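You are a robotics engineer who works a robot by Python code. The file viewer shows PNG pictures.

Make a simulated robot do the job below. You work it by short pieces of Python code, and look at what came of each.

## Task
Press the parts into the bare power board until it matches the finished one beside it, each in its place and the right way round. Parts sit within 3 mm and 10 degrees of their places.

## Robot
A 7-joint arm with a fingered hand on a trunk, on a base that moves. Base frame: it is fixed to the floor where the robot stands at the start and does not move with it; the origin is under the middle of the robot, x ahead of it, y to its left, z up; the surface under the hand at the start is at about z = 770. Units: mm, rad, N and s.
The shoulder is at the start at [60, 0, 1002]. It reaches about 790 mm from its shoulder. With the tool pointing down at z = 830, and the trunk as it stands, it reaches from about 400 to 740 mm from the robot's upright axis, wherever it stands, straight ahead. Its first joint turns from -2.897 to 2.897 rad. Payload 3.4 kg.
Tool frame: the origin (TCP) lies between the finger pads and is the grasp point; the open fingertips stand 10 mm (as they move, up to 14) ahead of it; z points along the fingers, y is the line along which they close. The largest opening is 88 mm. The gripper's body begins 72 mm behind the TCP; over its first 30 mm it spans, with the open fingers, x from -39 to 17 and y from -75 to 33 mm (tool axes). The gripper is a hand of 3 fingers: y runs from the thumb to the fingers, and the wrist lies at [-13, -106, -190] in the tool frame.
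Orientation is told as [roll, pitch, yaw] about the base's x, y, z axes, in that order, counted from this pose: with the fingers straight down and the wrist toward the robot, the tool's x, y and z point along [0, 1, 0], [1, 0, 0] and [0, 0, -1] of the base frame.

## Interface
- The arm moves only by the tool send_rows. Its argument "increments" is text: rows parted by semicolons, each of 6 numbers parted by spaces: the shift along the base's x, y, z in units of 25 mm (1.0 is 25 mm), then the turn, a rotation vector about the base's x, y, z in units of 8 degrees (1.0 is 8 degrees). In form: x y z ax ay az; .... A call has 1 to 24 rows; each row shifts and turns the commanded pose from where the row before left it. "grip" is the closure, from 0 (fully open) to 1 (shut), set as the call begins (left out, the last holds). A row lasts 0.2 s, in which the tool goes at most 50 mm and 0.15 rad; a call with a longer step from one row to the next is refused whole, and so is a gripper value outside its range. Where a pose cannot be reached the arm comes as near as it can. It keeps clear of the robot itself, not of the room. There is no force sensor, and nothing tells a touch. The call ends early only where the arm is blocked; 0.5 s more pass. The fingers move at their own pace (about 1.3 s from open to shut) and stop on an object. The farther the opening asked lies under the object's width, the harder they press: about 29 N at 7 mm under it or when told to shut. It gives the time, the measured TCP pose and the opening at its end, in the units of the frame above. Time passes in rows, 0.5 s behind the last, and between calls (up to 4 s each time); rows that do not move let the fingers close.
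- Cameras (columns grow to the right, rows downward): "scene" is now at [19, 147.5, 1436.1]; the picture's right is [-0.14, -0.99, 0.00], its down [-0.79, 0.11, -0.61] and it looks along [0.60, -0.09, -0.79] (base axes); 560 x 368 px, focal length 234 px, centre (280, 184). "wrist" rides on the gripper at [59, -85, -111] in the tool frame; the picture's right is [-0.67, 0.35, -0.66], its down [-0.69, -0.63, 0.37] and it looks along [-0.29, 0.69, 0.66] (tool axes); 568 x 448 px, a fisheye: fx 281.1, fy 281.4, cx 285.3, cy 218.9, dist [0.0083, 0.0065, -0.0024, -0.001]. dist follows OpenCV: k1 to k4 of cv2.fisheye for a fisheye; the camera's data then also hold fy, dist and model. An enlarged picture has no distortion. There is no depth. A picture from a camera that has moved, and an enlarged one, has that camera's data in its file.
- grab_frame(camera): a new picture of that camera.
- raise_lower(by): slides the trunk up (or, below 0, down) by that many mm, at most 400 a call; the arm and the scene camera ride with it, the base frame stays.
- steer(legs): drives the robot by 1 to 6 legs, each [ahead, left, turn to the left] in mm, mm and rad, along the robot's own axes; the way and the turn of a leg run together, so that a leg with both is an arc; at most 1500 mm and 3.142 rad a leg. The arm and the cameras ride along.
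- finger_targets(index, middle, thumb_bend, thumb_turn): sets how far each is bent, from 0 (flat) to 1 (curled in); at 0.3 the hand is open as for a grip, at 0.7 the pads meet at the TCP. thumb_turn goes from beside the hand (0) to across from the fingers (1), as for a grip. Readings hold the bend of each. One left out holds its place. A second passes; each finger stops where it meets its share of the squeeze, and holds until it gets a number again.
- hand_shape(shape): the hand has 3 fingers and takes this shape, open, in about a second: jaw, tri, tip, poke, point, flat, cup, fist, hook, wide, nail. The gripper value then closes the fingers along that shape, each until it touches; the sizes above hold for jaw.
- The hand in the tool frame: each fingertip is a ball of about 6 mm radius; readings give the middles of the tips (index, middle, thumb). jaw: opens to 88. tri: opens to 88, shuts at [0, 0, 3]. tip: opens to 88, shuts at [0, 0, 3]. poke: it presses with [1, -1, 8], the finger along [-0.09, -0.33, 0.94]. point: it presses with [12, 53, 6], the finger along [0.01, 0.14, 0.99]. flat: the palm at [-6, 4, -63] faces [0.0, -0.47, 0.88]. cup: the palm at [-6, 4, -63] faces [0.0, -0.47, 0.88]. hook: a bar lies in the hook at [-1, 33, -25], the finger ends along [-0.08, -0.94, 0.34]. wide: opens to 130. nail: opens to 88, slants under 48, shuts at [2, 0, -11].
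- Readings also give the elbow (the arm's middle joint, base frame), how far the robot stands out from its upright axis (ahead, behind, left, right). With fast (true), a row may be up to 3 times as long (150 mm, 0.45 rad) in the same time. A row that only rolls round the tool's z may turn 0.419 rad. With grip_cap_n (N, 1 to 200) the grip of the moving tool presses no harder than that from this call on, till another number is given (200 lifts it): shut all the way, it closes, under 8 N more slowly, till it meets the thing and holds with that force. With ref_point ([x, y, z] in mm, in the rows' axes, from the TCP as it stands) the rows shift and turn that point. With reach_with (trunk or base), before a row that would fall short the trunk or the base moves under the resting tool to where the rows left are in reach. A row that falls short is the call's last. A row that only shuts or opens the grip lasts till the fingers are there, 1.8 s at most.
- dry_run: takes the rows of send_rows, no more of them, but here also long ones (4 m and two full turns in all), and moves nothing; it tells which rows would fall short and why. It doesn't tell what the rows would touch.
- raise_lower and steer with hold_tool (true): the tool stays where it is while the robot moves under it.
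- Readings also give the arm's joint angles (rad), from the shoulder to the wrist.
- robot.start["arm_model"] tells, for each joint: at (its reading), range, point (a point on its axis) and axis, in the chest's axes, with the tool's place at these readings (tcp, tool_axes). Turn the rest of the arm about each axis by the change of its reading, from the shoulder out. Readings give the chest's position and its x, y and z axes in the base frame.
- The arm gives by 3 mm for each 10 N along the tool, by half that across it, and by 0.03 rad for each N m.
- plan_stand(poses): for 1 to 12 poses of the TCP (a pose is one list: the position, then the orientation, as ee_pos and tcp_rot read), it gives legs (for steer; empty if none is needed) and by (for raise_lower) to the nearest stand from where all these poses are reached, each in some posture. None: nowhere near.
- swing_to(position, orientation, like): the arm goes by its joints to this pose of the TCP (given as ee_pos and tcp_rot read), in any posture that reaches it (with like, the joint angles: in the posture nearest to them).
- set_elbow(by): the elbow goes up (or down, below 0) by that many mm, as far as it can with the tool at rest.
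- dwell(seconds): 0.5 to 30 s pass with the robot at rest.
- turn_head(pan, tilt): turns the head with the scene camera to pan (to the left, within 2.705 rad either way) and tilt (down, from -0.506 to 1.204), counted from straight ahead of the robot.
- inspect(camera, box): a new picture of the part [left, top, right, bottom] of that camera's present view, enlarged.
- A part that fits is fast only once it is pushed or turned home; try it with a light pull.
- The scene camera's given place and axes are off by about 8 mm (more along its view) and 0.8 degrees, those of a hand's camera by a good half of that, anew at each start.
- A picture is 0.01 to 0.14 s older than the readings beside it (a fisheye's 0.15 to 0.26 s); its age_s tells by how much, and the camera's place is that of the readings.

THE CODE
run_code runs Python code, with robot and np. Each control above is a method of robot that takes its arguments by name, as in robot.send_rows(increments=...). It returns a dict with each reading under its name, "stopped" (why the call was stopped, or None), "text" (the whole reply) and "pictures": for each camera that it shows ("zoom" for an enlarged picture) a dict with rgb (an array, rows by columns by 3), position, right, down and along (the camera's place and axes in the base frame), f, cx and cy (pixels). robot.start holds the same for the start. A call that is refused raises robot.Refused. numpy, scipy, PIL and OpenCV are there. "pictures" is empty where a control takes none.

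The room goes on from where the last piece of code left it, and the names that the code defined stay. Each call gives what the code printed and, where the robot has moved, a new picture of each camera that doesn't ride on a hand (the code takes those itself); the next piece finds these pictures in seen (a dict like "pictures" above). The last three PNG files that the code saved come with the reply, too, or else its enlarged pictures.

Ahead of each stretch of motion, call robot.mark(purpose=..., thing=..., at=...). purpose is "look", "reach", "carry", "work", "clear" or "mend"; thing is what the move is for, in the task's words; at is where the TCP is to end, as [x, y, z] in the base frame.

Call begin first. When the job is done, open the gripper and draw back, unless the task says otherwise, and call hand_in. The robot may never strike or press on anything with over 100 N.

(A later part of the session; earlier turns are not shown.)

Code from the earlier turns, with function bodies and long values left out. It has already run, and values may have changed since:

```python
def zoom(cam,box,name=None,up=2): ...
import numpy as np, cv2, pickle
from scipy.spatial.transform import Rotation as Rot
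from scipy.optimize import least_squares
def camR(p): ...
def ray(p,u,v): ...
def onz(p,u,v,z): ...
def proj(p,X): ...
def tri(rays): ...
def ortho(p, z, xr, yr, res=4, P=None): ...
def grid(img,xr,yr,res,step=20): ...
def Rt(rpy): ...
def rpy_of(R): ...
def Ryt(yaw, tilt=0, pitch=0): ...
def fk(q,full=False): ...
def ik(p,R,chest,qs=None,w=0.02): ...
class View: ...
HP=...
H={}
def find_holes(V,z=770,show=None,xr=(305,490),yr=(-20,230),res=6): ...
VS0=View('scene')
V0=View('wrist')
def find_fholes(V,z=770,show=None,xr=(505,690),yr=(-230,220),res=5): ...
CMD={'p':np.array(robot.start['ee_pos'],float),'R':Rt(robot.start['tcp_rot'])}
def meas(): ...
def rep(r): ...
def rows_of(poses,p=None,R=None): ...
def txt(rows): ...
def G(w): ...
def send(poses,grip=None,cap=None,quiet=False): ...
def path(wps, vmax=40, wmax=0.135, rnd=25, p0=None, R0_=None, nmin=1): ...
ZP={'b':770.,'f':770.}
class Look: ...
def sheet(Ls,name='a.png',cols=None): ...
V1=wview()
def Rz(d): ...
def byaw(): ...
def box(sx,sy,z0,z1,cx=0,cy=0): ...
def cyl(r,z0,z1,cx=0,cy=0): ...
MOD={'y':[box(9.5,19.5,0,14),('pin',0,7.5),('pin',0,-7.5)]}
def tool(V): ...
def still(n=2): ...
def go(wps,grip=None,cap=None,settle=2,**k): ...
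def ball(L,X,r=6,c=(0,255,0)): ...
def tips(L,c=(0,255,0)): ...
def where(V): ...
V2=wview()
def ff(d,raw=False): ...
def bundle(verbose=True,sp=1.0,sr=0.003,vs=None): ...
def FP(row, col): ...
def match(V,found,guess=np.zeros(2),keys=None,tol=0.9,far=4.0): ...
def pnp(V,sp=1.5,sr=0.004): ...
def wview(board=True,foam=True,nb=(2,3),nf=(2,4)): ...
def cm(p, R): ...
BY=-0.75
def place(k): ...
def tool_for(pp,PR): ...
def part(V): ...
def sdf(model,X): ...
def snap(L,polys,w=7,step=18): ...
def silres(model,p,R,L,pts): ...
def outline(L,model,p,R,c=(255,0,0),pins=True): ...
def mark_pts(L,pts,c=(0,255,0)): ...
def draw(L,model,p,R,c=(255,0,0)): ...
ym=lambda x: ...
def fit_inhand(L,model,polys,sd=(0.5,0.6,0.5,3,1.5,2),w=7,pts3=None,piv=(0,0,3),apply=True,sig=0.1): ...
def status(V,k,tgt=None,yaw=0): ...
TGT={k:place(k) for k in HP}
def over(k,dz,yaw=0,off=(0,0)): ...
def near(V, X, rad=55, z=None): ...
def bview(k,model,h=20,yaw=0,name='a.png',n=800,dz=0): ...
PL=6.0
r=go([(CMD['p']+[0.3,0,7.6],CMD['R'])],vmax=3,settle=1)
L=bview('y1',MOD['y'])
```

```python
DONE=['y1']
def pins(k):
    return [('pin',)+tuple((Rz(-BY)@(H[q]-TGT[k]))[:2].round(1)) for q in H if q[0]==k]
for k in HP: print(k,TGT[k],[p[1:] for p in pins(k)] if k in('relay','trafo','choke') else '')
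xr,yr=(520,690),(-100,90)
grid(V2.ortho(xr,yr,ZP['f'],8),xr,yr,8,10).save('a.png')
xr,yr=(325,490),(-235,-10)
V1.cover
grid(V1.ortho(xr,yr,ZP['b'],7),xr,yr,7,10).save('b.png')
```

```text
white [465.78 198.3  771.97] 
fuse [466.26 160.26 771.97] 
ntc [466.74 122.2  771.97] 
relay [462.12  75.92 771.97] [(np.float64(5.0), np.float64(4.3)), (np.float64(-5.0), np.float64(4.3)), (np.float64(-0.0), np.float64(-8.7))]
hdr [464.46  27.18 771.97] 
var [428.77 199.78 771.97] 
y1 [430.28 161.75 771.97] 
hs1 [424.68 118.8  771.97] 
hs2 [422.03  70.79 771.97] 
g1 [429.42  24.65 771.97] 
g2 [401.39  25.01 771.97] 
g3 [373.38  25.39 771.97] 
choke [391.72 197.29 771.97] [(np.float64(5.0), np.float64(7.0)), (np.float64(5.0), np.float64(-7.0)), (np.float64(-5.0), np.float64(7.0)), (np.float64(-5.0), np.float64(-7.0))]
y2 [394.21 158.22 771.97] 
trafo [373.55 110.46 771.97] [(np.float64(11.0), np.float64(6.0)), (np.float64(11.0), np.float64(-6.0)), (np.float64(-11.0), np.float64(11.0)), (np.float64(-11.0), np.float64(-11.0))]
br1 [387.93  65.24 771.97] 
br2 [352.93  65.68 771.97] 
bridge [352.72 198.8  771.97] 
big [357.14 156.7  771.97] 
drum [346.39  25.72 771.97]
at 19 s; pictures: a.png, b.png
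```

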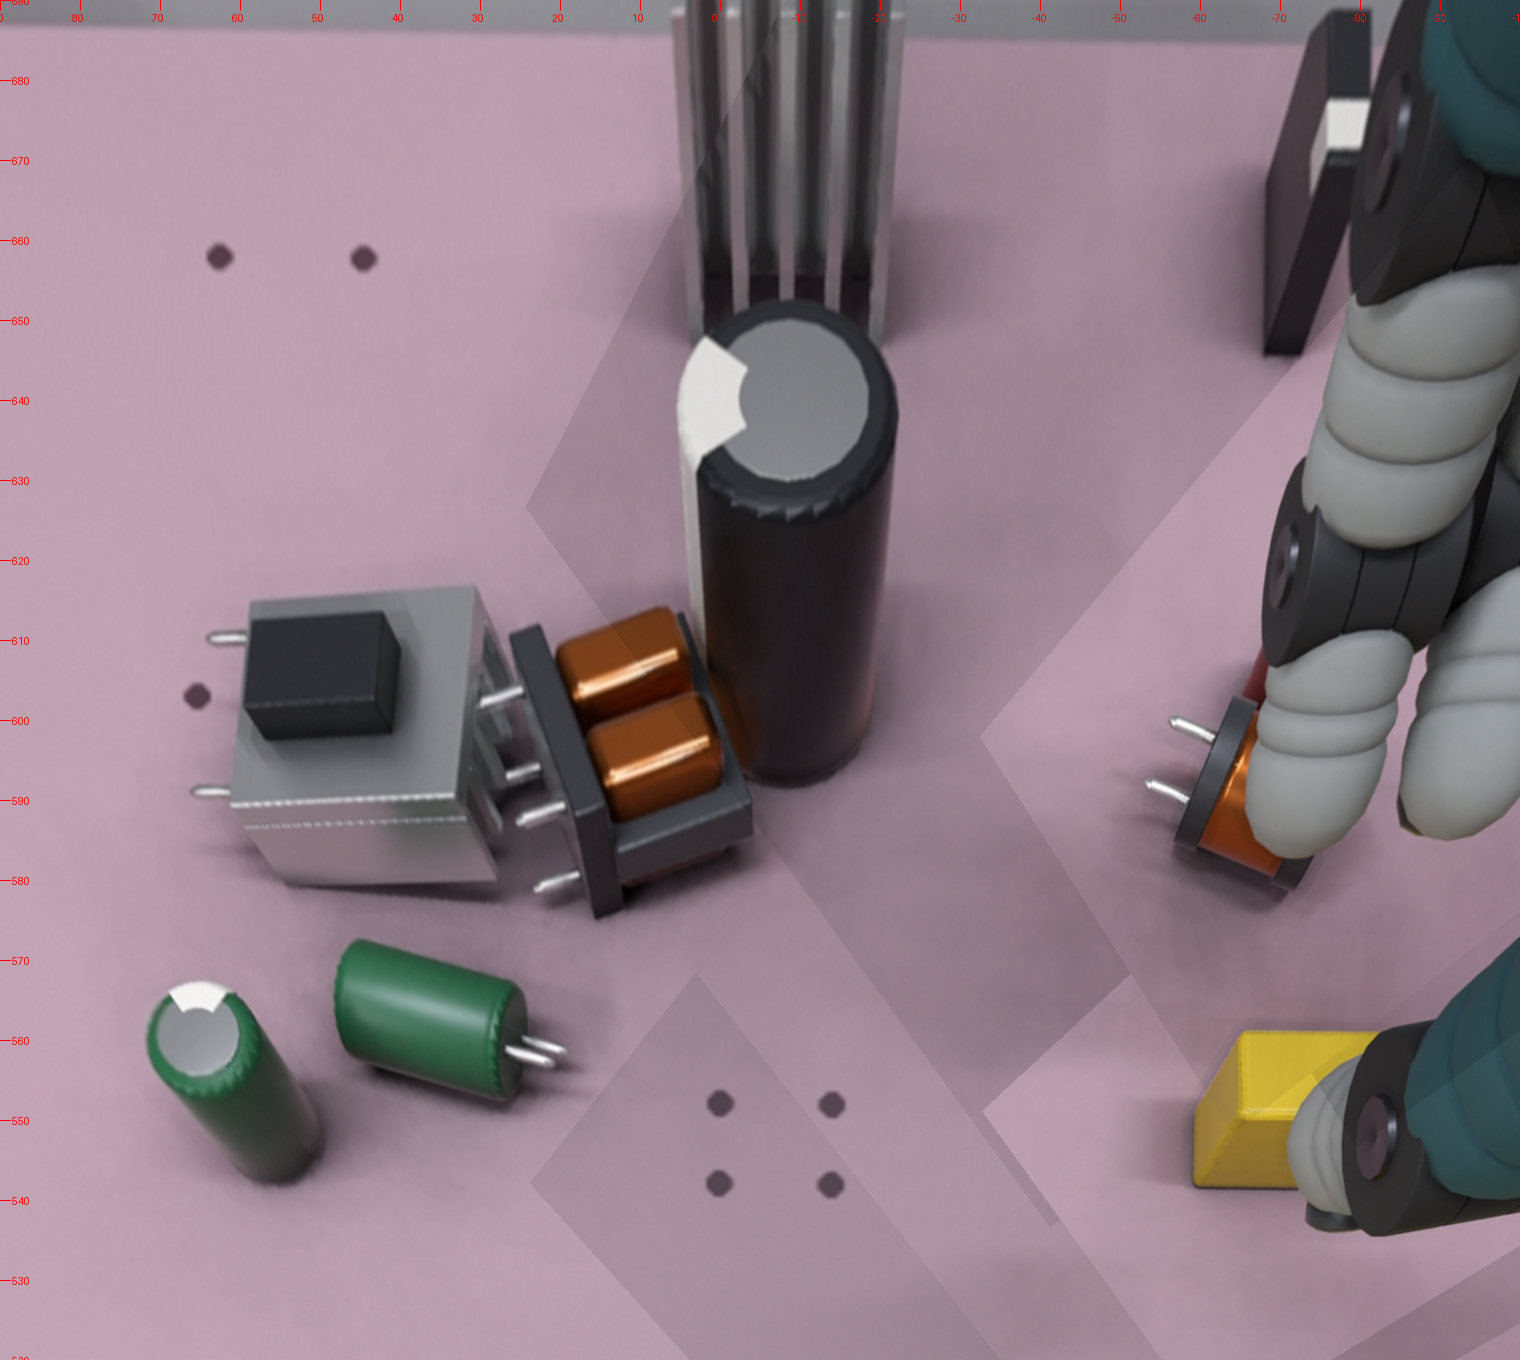

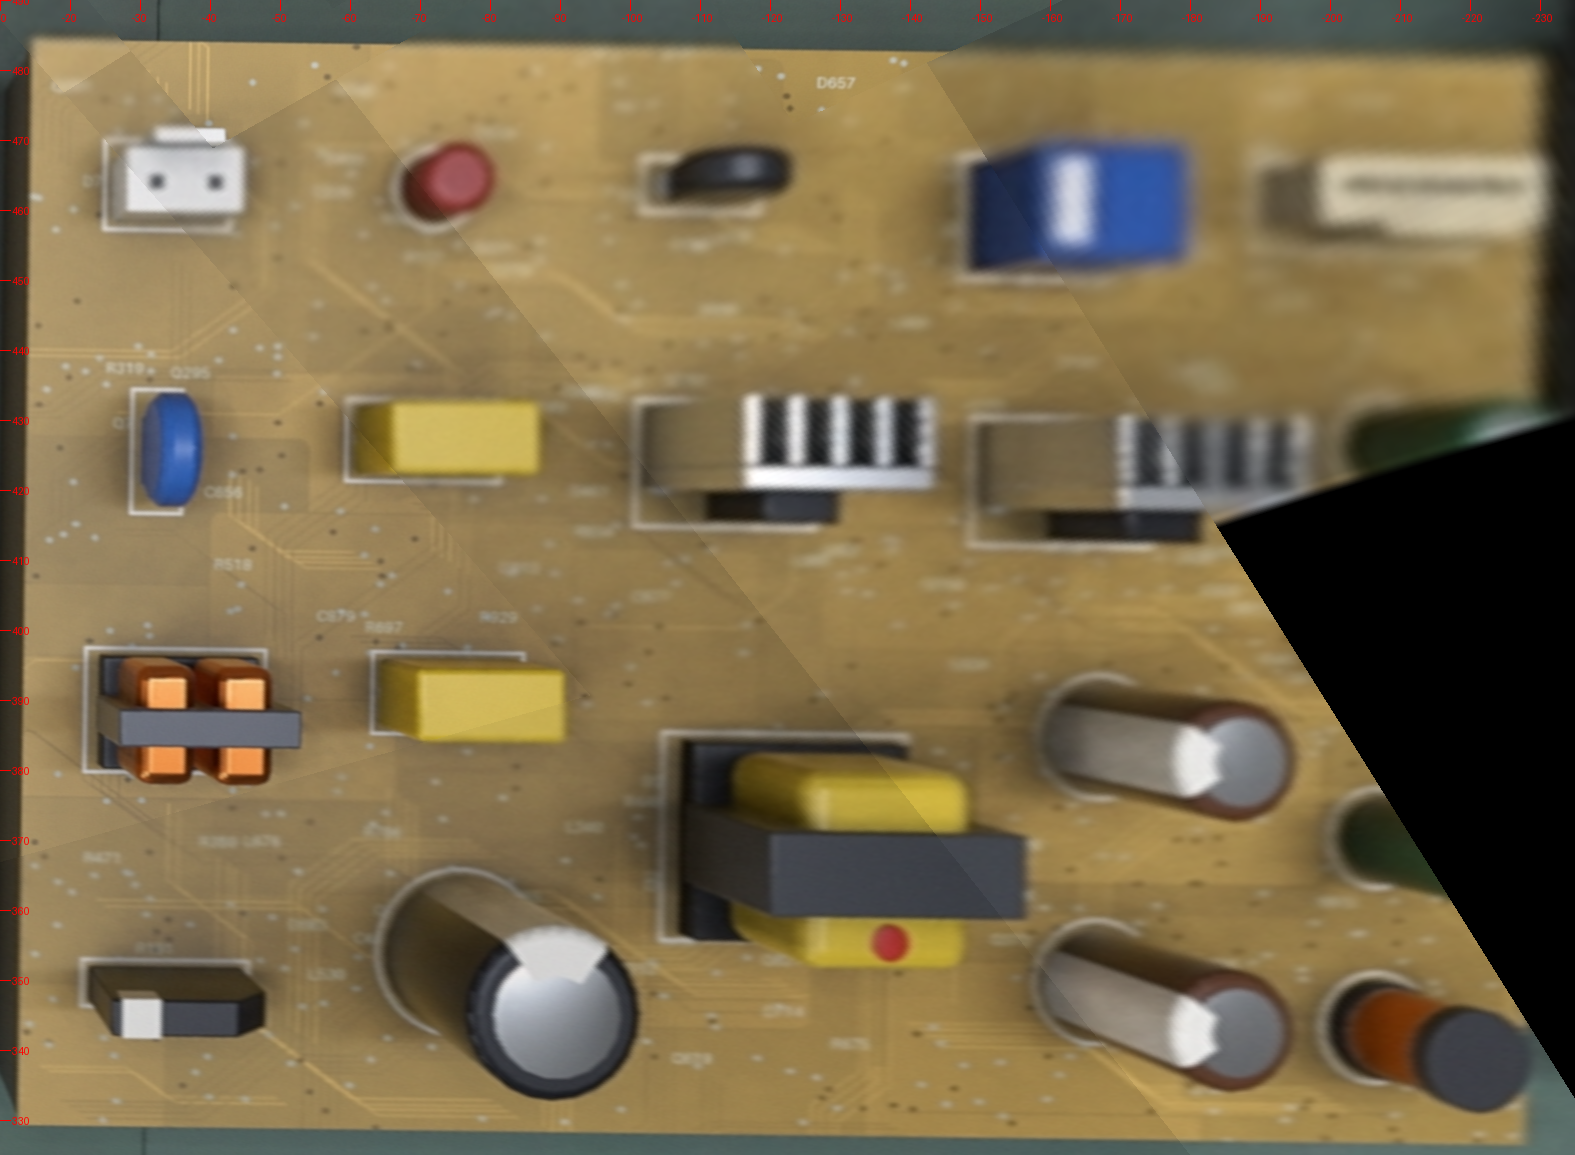

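```python
P2=lambda a:[('pin',0,a),('pin',0,-a)]
MOD['g']=[cyl(6,0,20)+(1,)]+P2(2.75)
MOD['br']=[cyl(8,0,25)+(1.2,)]+P2(3.75)
MOD['big']=[cyl(11,0,35)+(1.5,),('pin',5,0),('pin',-5,0)]
MOD['drum']=[cyl(7,0,2.5),cyl(6.3,2,15),cyl(7,14.5,17)]+P2(3)
MOD['fuse']=[cyl(4.75,0,10)+(1,)]+P2(2.75)
MOD['ntc']=[('disc',7.5,6,9,1.5),box(5,11,0,3.5)+(.5,)]+P2(3.75)
MOD['var']=[('disc',8,5,9.5,1.5),box(4,11,0,3.5)+(.5,)]+P2(3.75)
MOD['hs']=[box(12,24,0,28,4,0),box(4.5,12,3,19,-4.25,0)]+P2(9)
MOD['choke']=[box(16,24,0,3),box(5,24,3,20),box(14,7.5,4,17,0,5)+(1.5,),box(14,7.5,4,17,0,-5)+(1.5,)]+pins('choke')
MOD['trafo']=[box(28,32,0,4),box(11,33,4,28),box(27,20,5,23)+(2.5,)]+pins('trafo')
MOD['relay']=[box(16,20,0,16,0,-1.7)+(.7,)]+pins('relay')
MOD['white']=[box(9,16,0,11),box(1.5,9,3,14,5.25,0)]+P2(4)
MOD['hdr']=[box(9,30,0,11),box(1.5,16,1,13,-5.25,0)]+P2(11)
MOD['bridge']=[box(5,22,0,17)+(.3,)]+P2(7.5)
KIND={k:k for k in HP}; KIND.update(y1='y',y2='y',g1='g',g2='g',g3='g',br1='br',br2='br',hs1='hs',hs2='hs')
YAW={k:0 for k in HP}; YAW['var']=90
DF=np.array([-3.0,-232,0])
def wire(L,model,p,R,c=(255,0,0)):
    draw(L,model,p,R,c)
    for m in model:
        if m[0]=='disc':
            t=np.linspace(0,2*np.pi,40)
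            for sx in(-1,1): L.line(p+np.c_[np.full(40,sx*m[2]/2),m[1]*np.cos(t),m[3]+m[1]*np.sin(t)]@R.T,c)
Ls=[]
for k in ['white','fuse','ntc','relay','hdr','var','hs2','choke','trafo','br2','bridge','drum']:
    V=VS0; p=TGT[k]+DF; L=Look(V,p+[0,0,9],h=24,n=460,shoot=False); wire(L,MOD[KIND[k]],p,Rz(BY+YAW[k])); Ls.append(L)
sheet(Ls,'a.png',4)
STAND={'y':('y',0,0,0),'var':('var',1,0,90),'gA':('g',0,2,90),'hs':('hs',2,3,180),'big':('big',1,3,90),'bridge':('bridge',2,4,90),'fuse':('fuse',1,4,0),'white':('white',2,5,0),'relay':('relay',1,5,0),'gB':('g',0,5,180),'br':('br',1,6,180),'trafo':('trafo',0,6,90)}
Ls=[]
for k,(m,r_,c_,yw) in STAND.items():
    V=V1 if c_<5 else VS0; p=FP(r_,c_); L=Look(V,p+[0,0,9],h=24 if m in('hs','big','trafo','br') else 16,n=460,shoot=False); wire(L,MOD[m],p,Rz(BY+yw)); Ls.append(L)
sheet(Ls,'b.png',4)
```

```text
at 19 s; pictures: a.png, b.png
```

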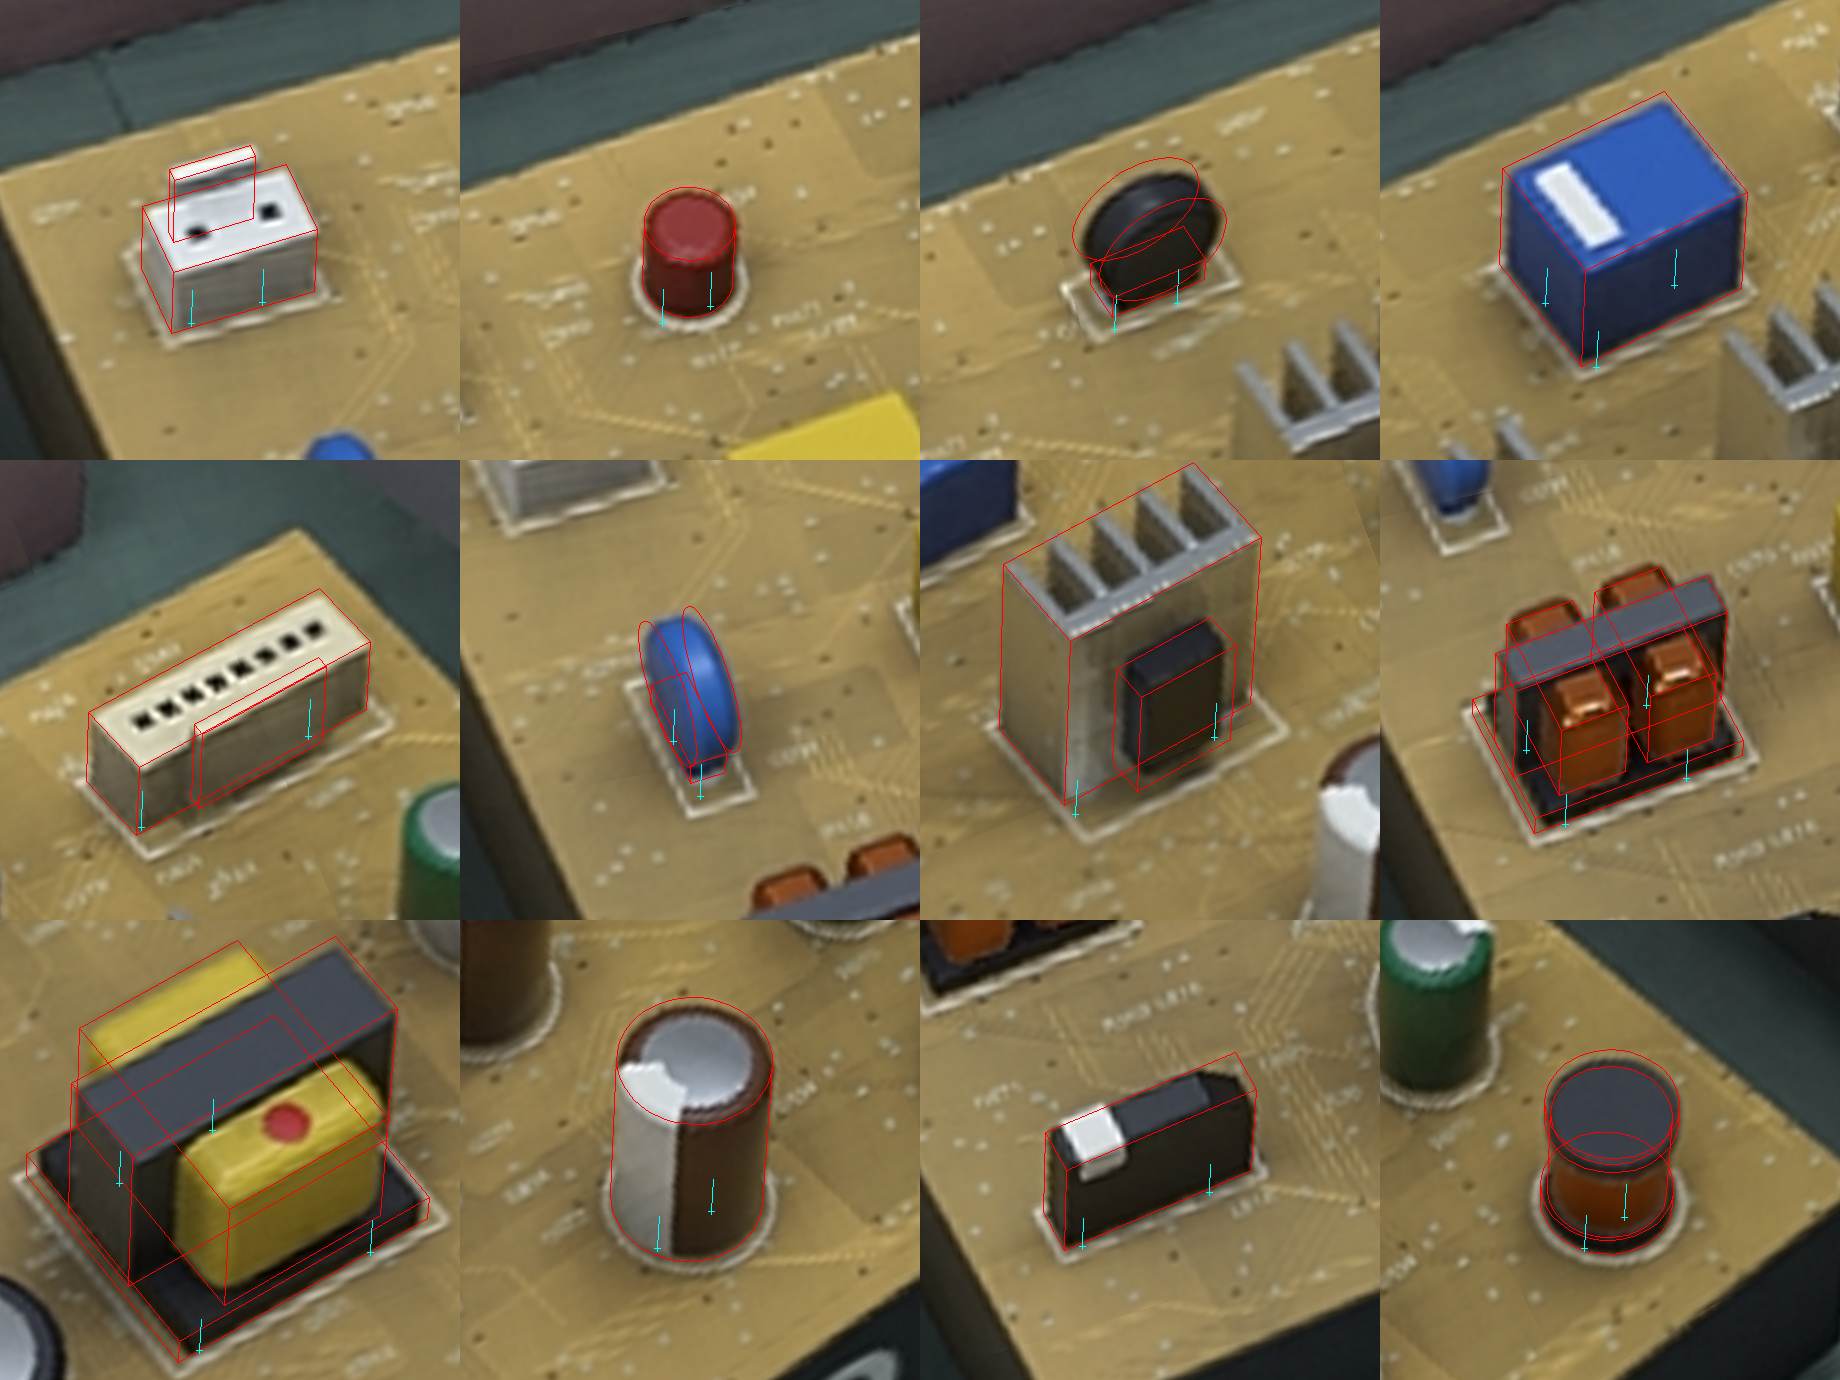

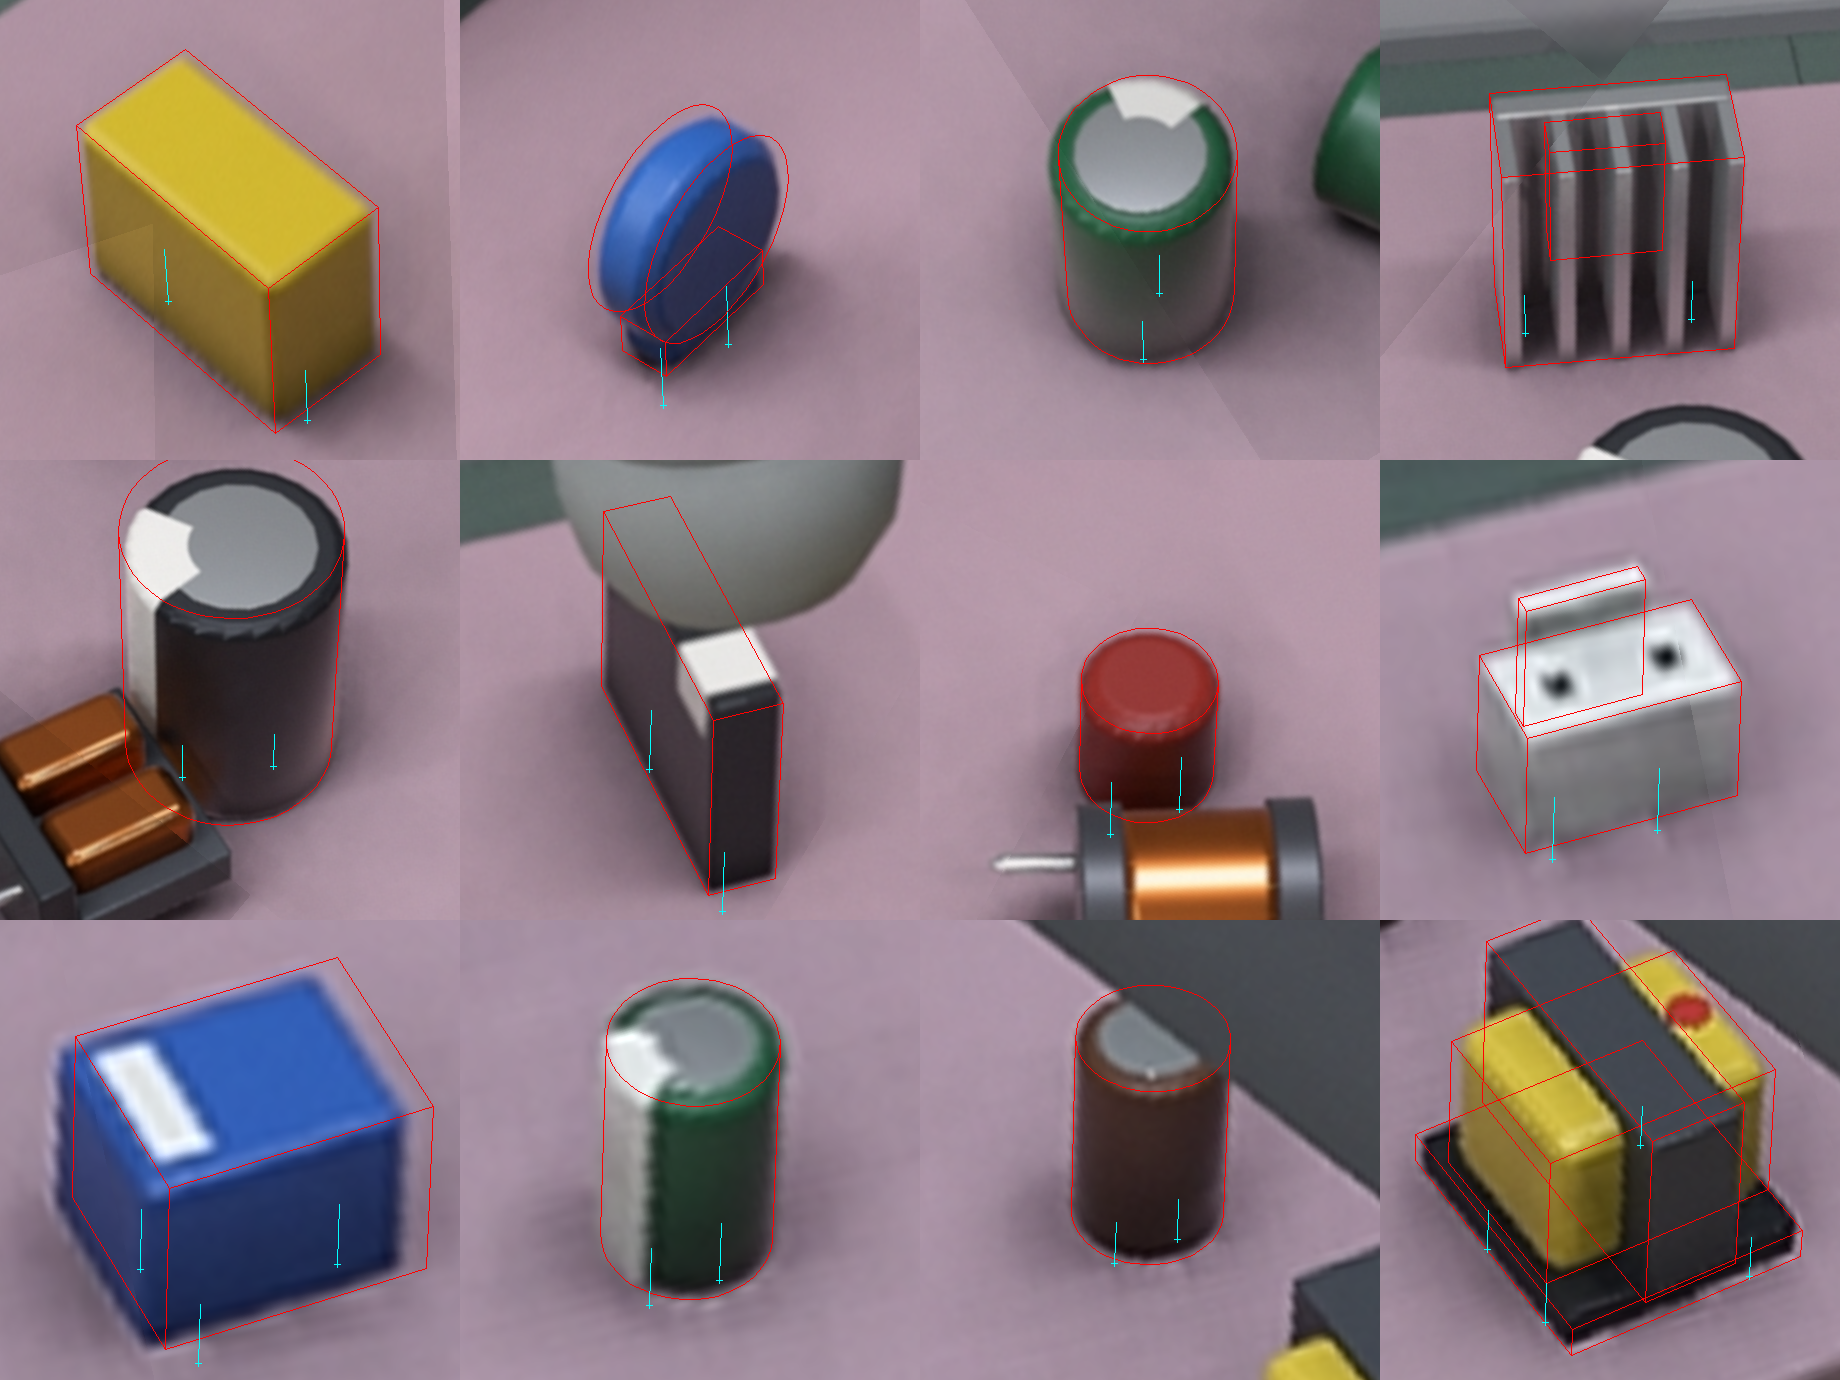

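```python
TGT['relay']=place('relay')+Rz(BY)@[0,-1.67,0]
MOD['relay']=[box(16,20,0,16)+(.7,),('pin',5,6),('pin',-5,6),('pin',0,-7)]
MOD['g']=[cyl(6.25,0,20)+(1.2,)]+P2(2.75); MOD['big']=[cyl(11,0,34)+(1.8,),('pin',5,0),('pin',-5,0)]
MOD['drum']=[cyl(7,0,3),cyl(6.3,2,14),cyl(7,13,16)]+P2(3)
MOD['ntc']=[('disc',7.5,6,8.5,1.5),box(5,11,0,3.5)+(.5,)]+P2(3.75)
MOD['hs']=[box(12,24,0,28,4,0),box(4.5,11,4,20,-4.25,0)]+P2(9)
LY={}
cs={'g':[557,35,783],'drum':[588,-62,784],'hs':[591,46,785],'choke':[588,12,785],'br':[613,148,785],'ntc':[562,115,780]}
for k,c in cs.items(): LY[k]=[Look(V,c,h=22,n=620,shoot=False) for V in (V0,V1,V2)]
sheet(LY['g']+LY['drum'],'a.png',3); sheet(LY['hs']+LY['choke'],'b.png',3); sheet(LY['br']+LY['ntc'],'c.png',3)
```

```text
at 19 s; pictures: a.png, b.png, c.png
```

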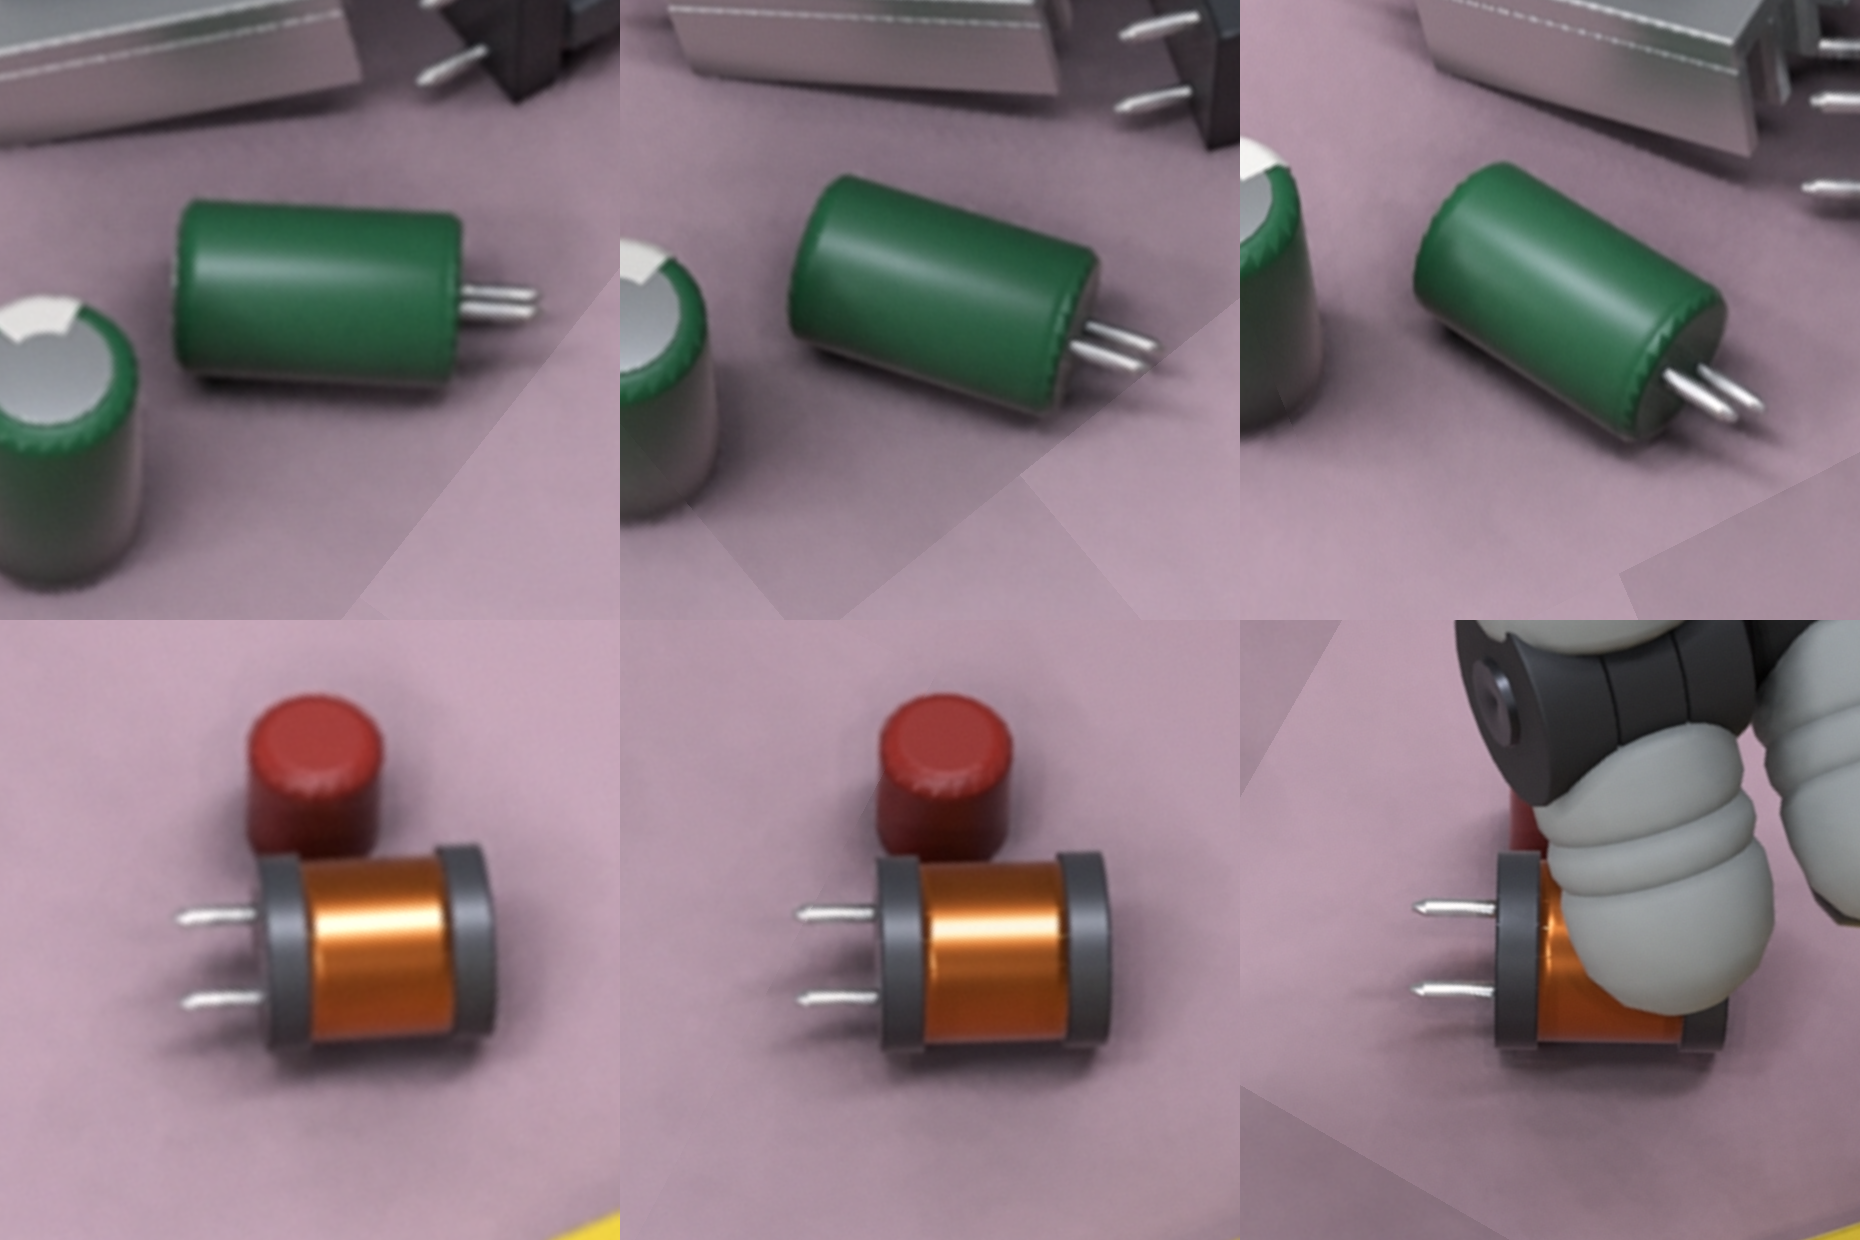

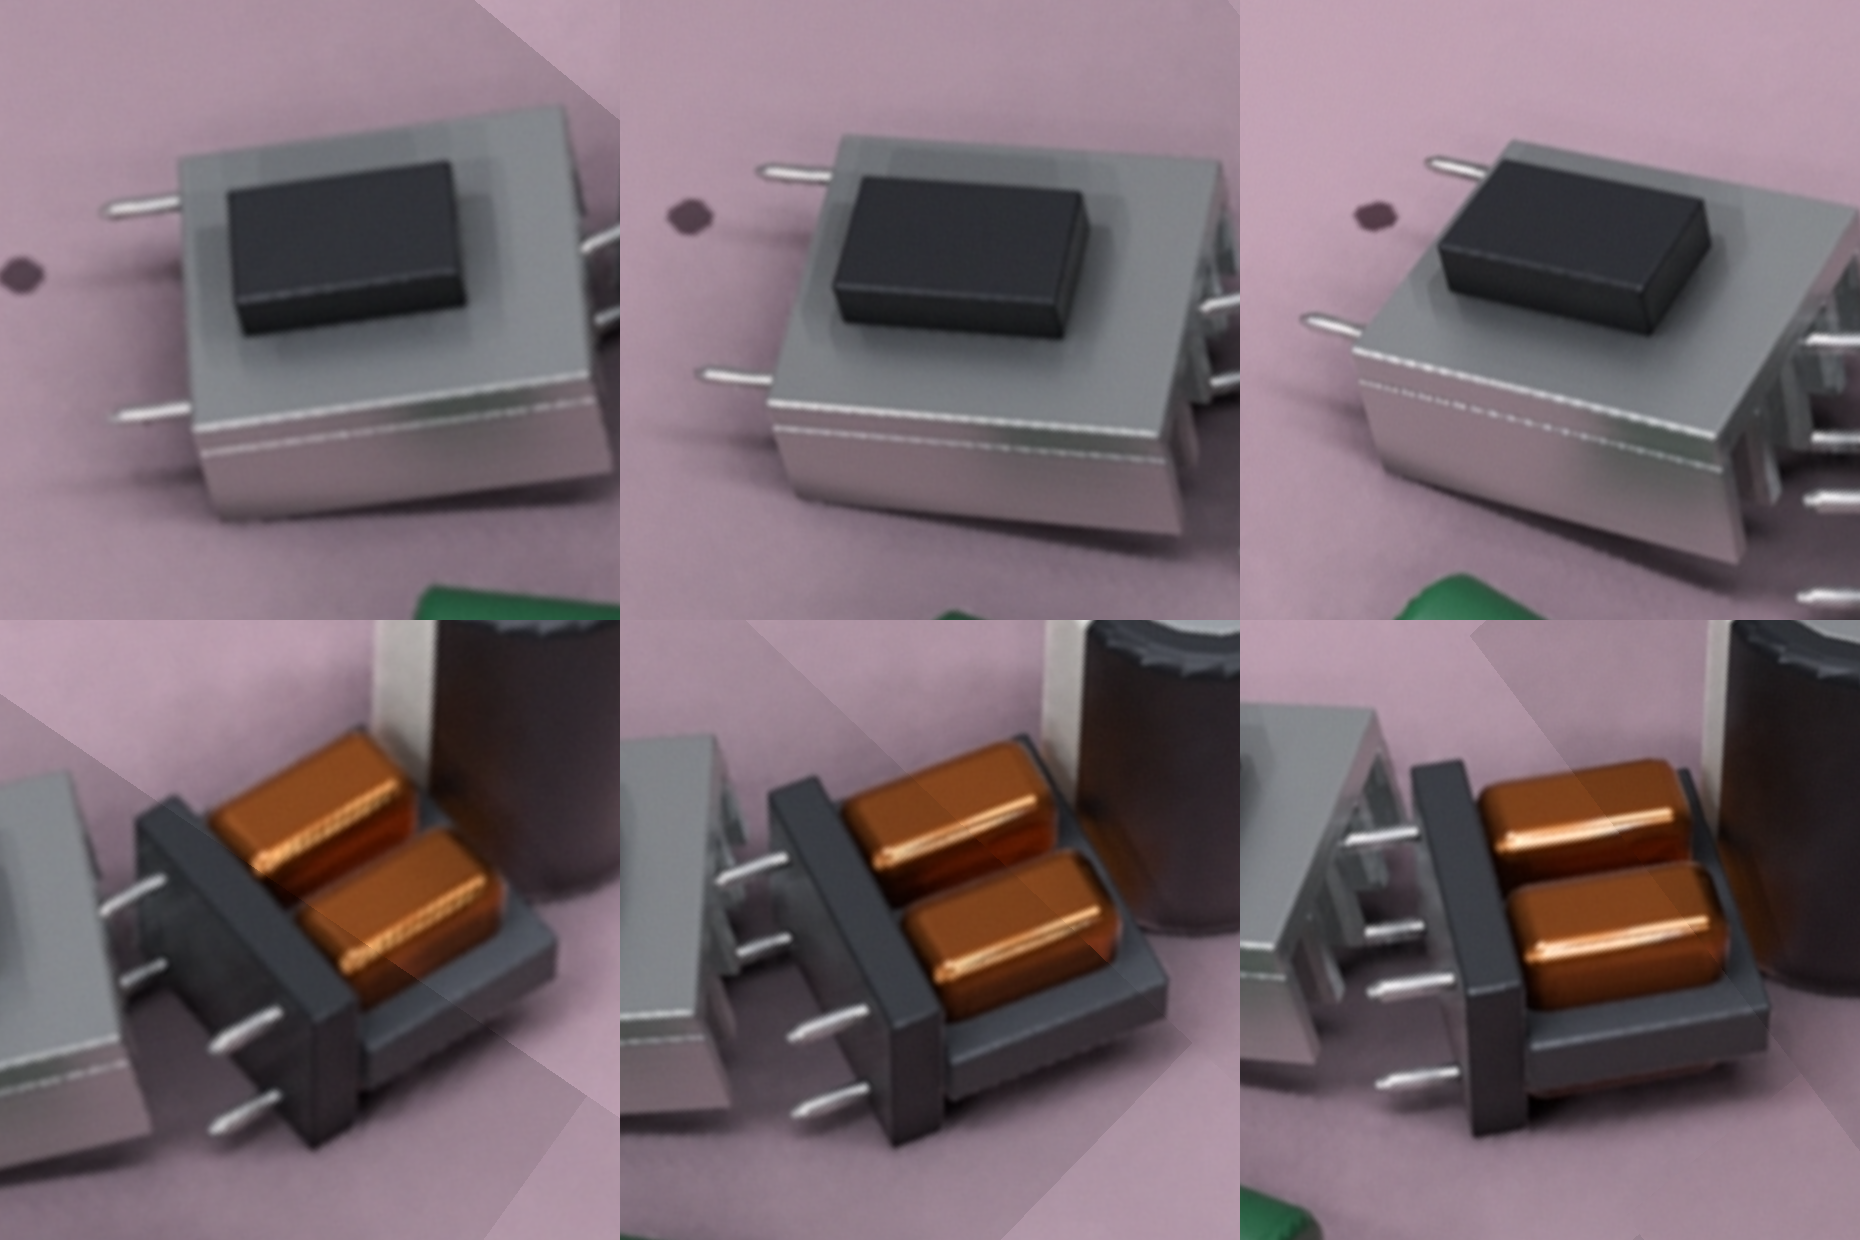

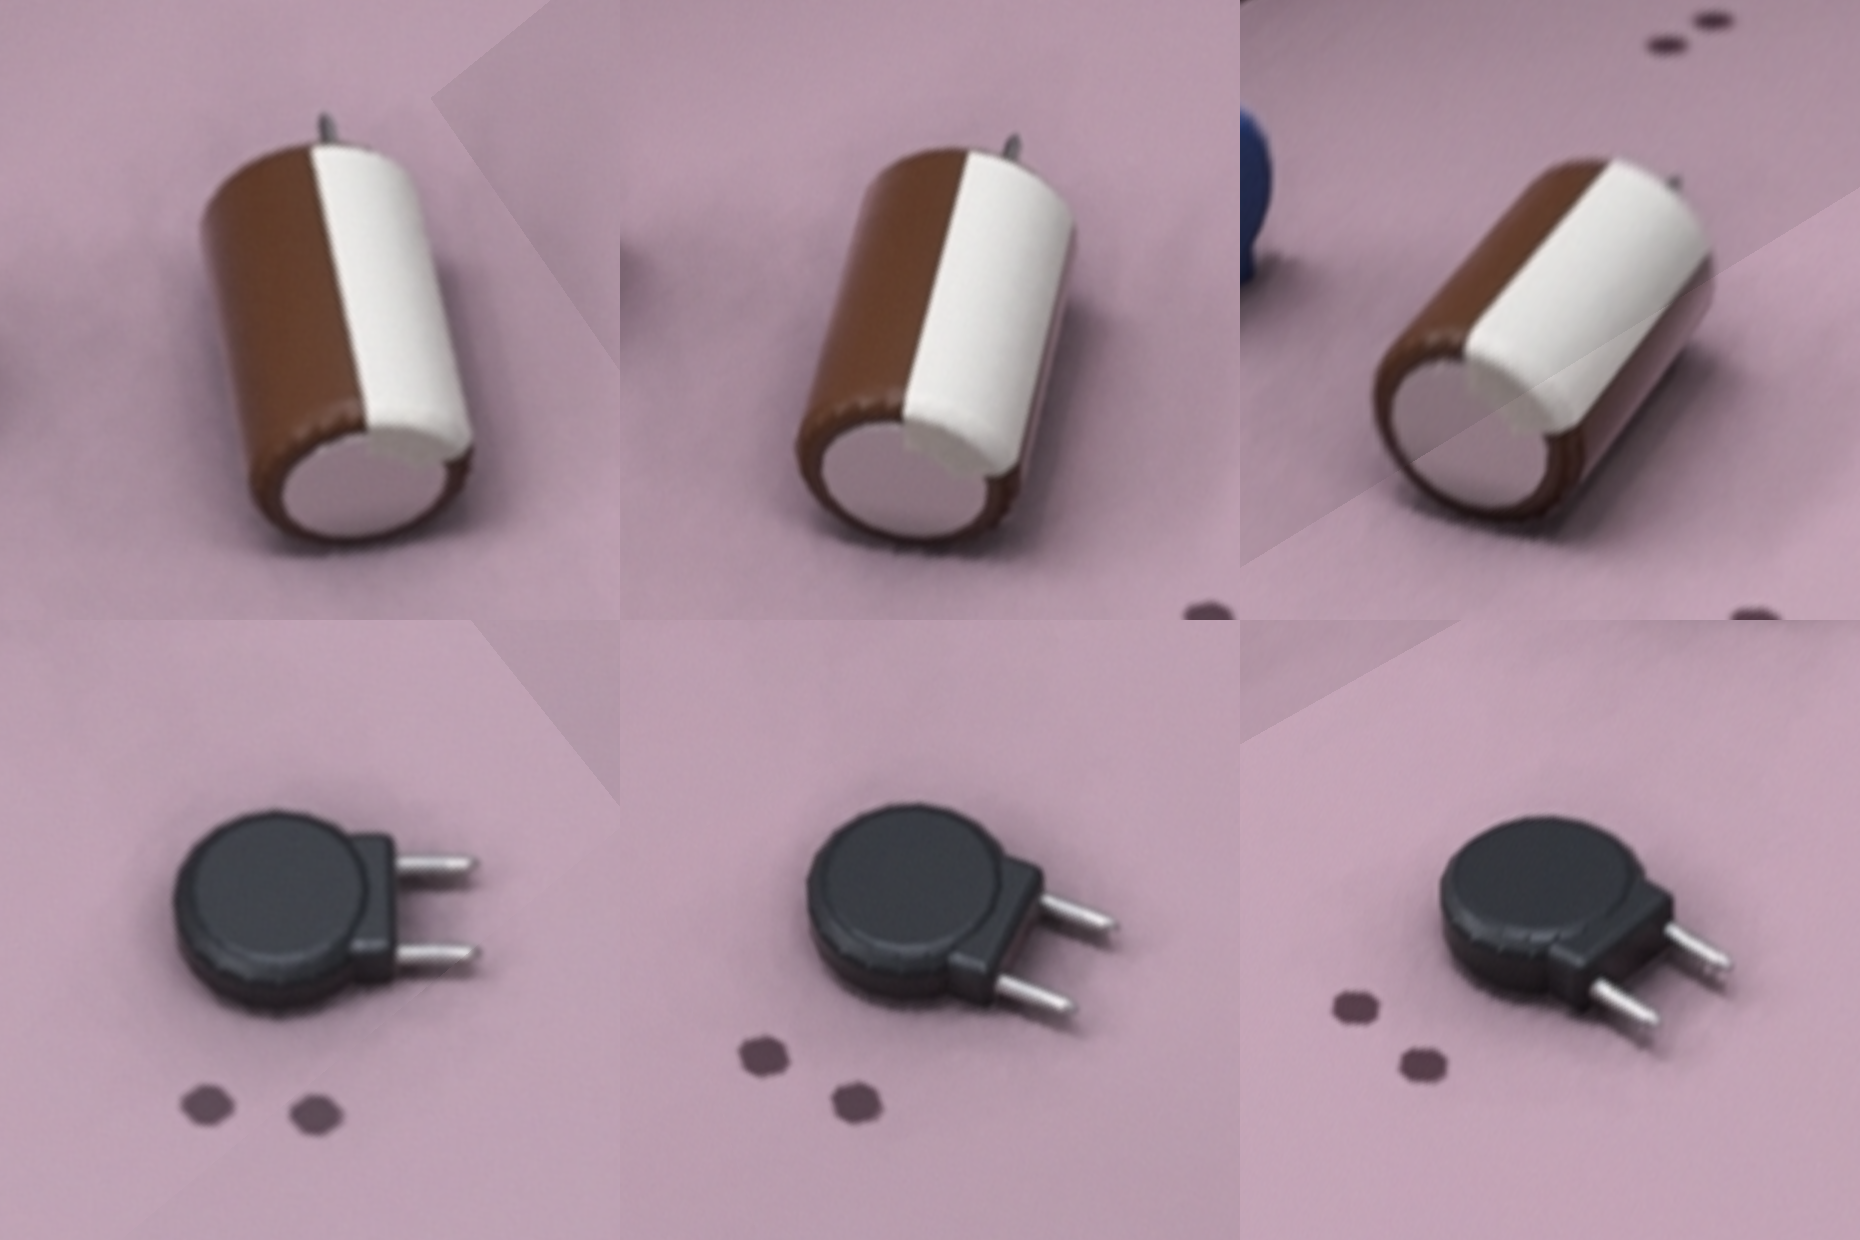

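```python
def frame(z,x):
    z=np.array(z,float); z/=np.linalg.norm(z); x=np.array(x,float); x-=z*(x@z); x/=np.linalg.norm(x); return np.c_[x,np.cross(z,x),z]
def fit_world(model,p0,R0_,obs,sd=(5,5,5,20,20,20),sig=0.1,extra=None):
    # obs: list of (Look, [(X,uv)...], polys)
    ob=[(L,pt,snap(L,po,5) if po else []) for L,pt,po in obs]; sd=np.array(sd,float); p0=np.array(p0,float)
    pose=lambda x:(p0+x[:3],Rot.from_rotvec(np.radians(x[3:])).as_matrix()@R0_)
    def f(x):
        p,R=pose(x); out=[]
        for L,pt,sp in ob:
            for X,uv in pt: out.append((L.uv(p+R@np.array(X,float))[0]-uv)/2.5)
            if len(sp): e=silres(model,p,R,L,sp)/sig; out.append(e/(1+(e/1.5)**2)**0.3*0.6)
        if extra: out.append(extra(p,R))
        return np.concatenate(out+[x/sd])
    s=least_squares(f,np.zeros(6),jac=lambda x:np.array([(f(x+h)-f(x-h))/0.04 for h in np.eye(6)*0.02]).T)
    p,R=pose(s.x); print('p',p,'z',R[:,2],'y',R[:,1],'rms %.2f'%np.sqrt(np.mean(s.fun**2)),'sd',np.sqrt(np.diag(np.linalg.inv(s.jac.T@s.jac))))
    return p,R
POSE={}
def pp_(y,root=None,tip=None,x=0): return ([((x,y,0),root)] if root else [])+([((x,y,-PL),tip)] if tip else [])
a,b,c=LY['g']
POSE['g']=fit_world(MOD['g'],[554,26,783],frame([.3,.95,0],[0.8,0,0.5]),[(a,pp_(2.75,None,(538,313))+pp_(-2.75,None,(543,296)),[[(205,201),(445,211)],[(200,377),(435,383)]]),(b,pp_(2.75,(453,345),(533,370))+pp_(-2.75,(468,326),(545,347)),[[(240,178),(462,245)],[(195,342),(410,409)]]),(c,pp_(2.75,(428,374),(498,422))+pp_(-2.75,(463,369),(527,410)),[[(280,168),(470,281)],[(190,305),(380,432)]])],sd=(5,5,5,40,40,40))
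a,b,c=LY['drum']
POSE['drum']=fit_world(MOD['drum'],[590,-55,784],frame([-.4,-.9,0],[0.5,0,-.8]),[(a,pp_(3,(255,293),(175,298))+pp_(-3,(262,378),(180,383)),[[(320,240),(425,237)],[(325,421),(440,417)]]),(b,pp_(3,(255,293),(174,294))+pp_(-3,(257,378),(176,379)),[[(315,243),(430,241)],[(315,421),(435,421)]]),(c,pp_(3,(255,289),(172,287))+pp_(-3,(253,371),(170,370)),None)],sd=(5,5,5,40,40,40),extra=lambda p,R:np.r_[(p[2]-ZP['f']-7)/.2,R[2,2]/.01])
a,b,c=LY['hs']
cn=[(-2,12,0),(-2,-12,0),(-2,12,28),(-2,-12,28)]
POSE['hs']=fit_world(MOD['hs'],[591,58,787],frame([0,-1,0],[0,0,-1]),[(a,pp_(9,None,(100,210))+pp_(-9,None,(108,417))+list(zip(cn,[(178,158),(194,430),(563,105),(590,373)])),None),(b,pp_(9,None,(135,172))+pp_(-9,None,(74,373))+list(zip(cn,[(223,135),(149,402),(601,160),(540,436)])),None),(c,pp_(9,None,(183,160))+pp_(-9,None,(60,318))+list(zip(cn,[(273,140),(114,347),(617,207),(477,437)])),None)])
a,b,c=LY['choke']
POSE['choke']=fit_world(MOD['choke'],[586,20,785],frame([.3,-1,0],[0,0,-1]),[(a,pp_(-7,(279,393),(210,432),-5)+pp_(-7,(277,476),(210,513),5)+pp_(7,(164,258),None,-5)+pp_(7,(164,346),None,5),None),(b,pp_(7,(166,238),(95,265),-5)+pp_(-7,(246,390),(168,418),-5)+pp_(7,(169,319),None,5)+pp_(-7,(246,468),(172,495),5),None),(c,pp_(7,(179,212),None,-5)+pp_(-7,(212,360),(127,372),-5)+pp_(7,(183,308),None,5)+pp_(-7,(219,453),(135,465),5),None)])
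a,b,c=LY['br']
POSE['br']=fit_world(MOD['br'],[622,150,785],frame([-.95,-.3,0],[0,-.7,-.7]),[(a,pp_(3.75,None,(324,113))+[((0,0,25),(364,485))],[[(203,240),(247,470)]]),(b,pp_(3.75,None,(397,134))+[((0,0,25),(284,480))],[[(245,195),(180,425)]]),(c,pp_(3.75,None,(437,175))+[((0,0,25),(229,435))],[[(300,180),(160,345)]])],sd=(5,5,5,40,40,40),extra=lambda p,R:np.r_[(p[2]-ZP['f']-8)/.2,R[2,2]/.01])
a,b,c=LY['ntc']
POSE['ntc']=fit_world(MOD['ntc'],[562,110,780],frame([0,1,0],[0,0,1]),[(a,pp_(3.75,(397,243),(482,243))+pp_(-3.75,(398,333),(483,333)),None),(b,pp_(3.75,(424,281),(502,308))+pp_(-3.75,(379,362),(461,392)),None),(c,pp_(3.75,(428,311),(497,352))+pp_(-3.75,(354,366),(422,408)),None)])
Ls=[]
for k in ['g','drum','hs','choke','br','ntc']:
    L=LY[k][1 if k=='drum' else 2].reset(); outline(L,MOD[k],*POSE[k]); Ls.append(L)
sheet(Ls,'a.png',3)
```

```text
p [555.79  24.38 782.58] z [0.09 0.96 0.27] y [ 0.25  0.24 -0.94] rms 1.50 sd [0.22 0.06 0.35 0.9  1.21 0.86]
p [587.64 -57.73 783.94] z [-0.39 -0.92 -0.  ] y [ 0.78 -0.34  0.52] rms 0.46 sd [0.15 0.08 0.19 2.54 5.7  0.56]
p [591.31  54.74 786.98] z [-0.1  -0.98  0.15] y [ 0.99 -0.1  -0.01] rms 1.15 sd [0.15 0.05 0.19 0.3  0.32 0.19]
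p [584.74  19.44 785.15] z [ 0.34 -0.94 -0.01] y [ 0.94  0.34 -0.01] rms 0.60 sd [0.18 0.04 0.25 0.45 0.41 0.33]
p [622.05 149.73 785.09] z [-0.94 -0.34 -0.  ] y [ 0.18 -0.5   0.85] rms 0.57 sd [0.15 0.11 0.15 2.49 0.78 0.32]
p [564.54 108.93 779.76] z [-0.1   1.    0.02] y [1.  0.1 0. ] rms 0.53 sd [0.13 0.08 0.22 1.83 1.35 0.78]
at 19 s; pictures: a.png
```

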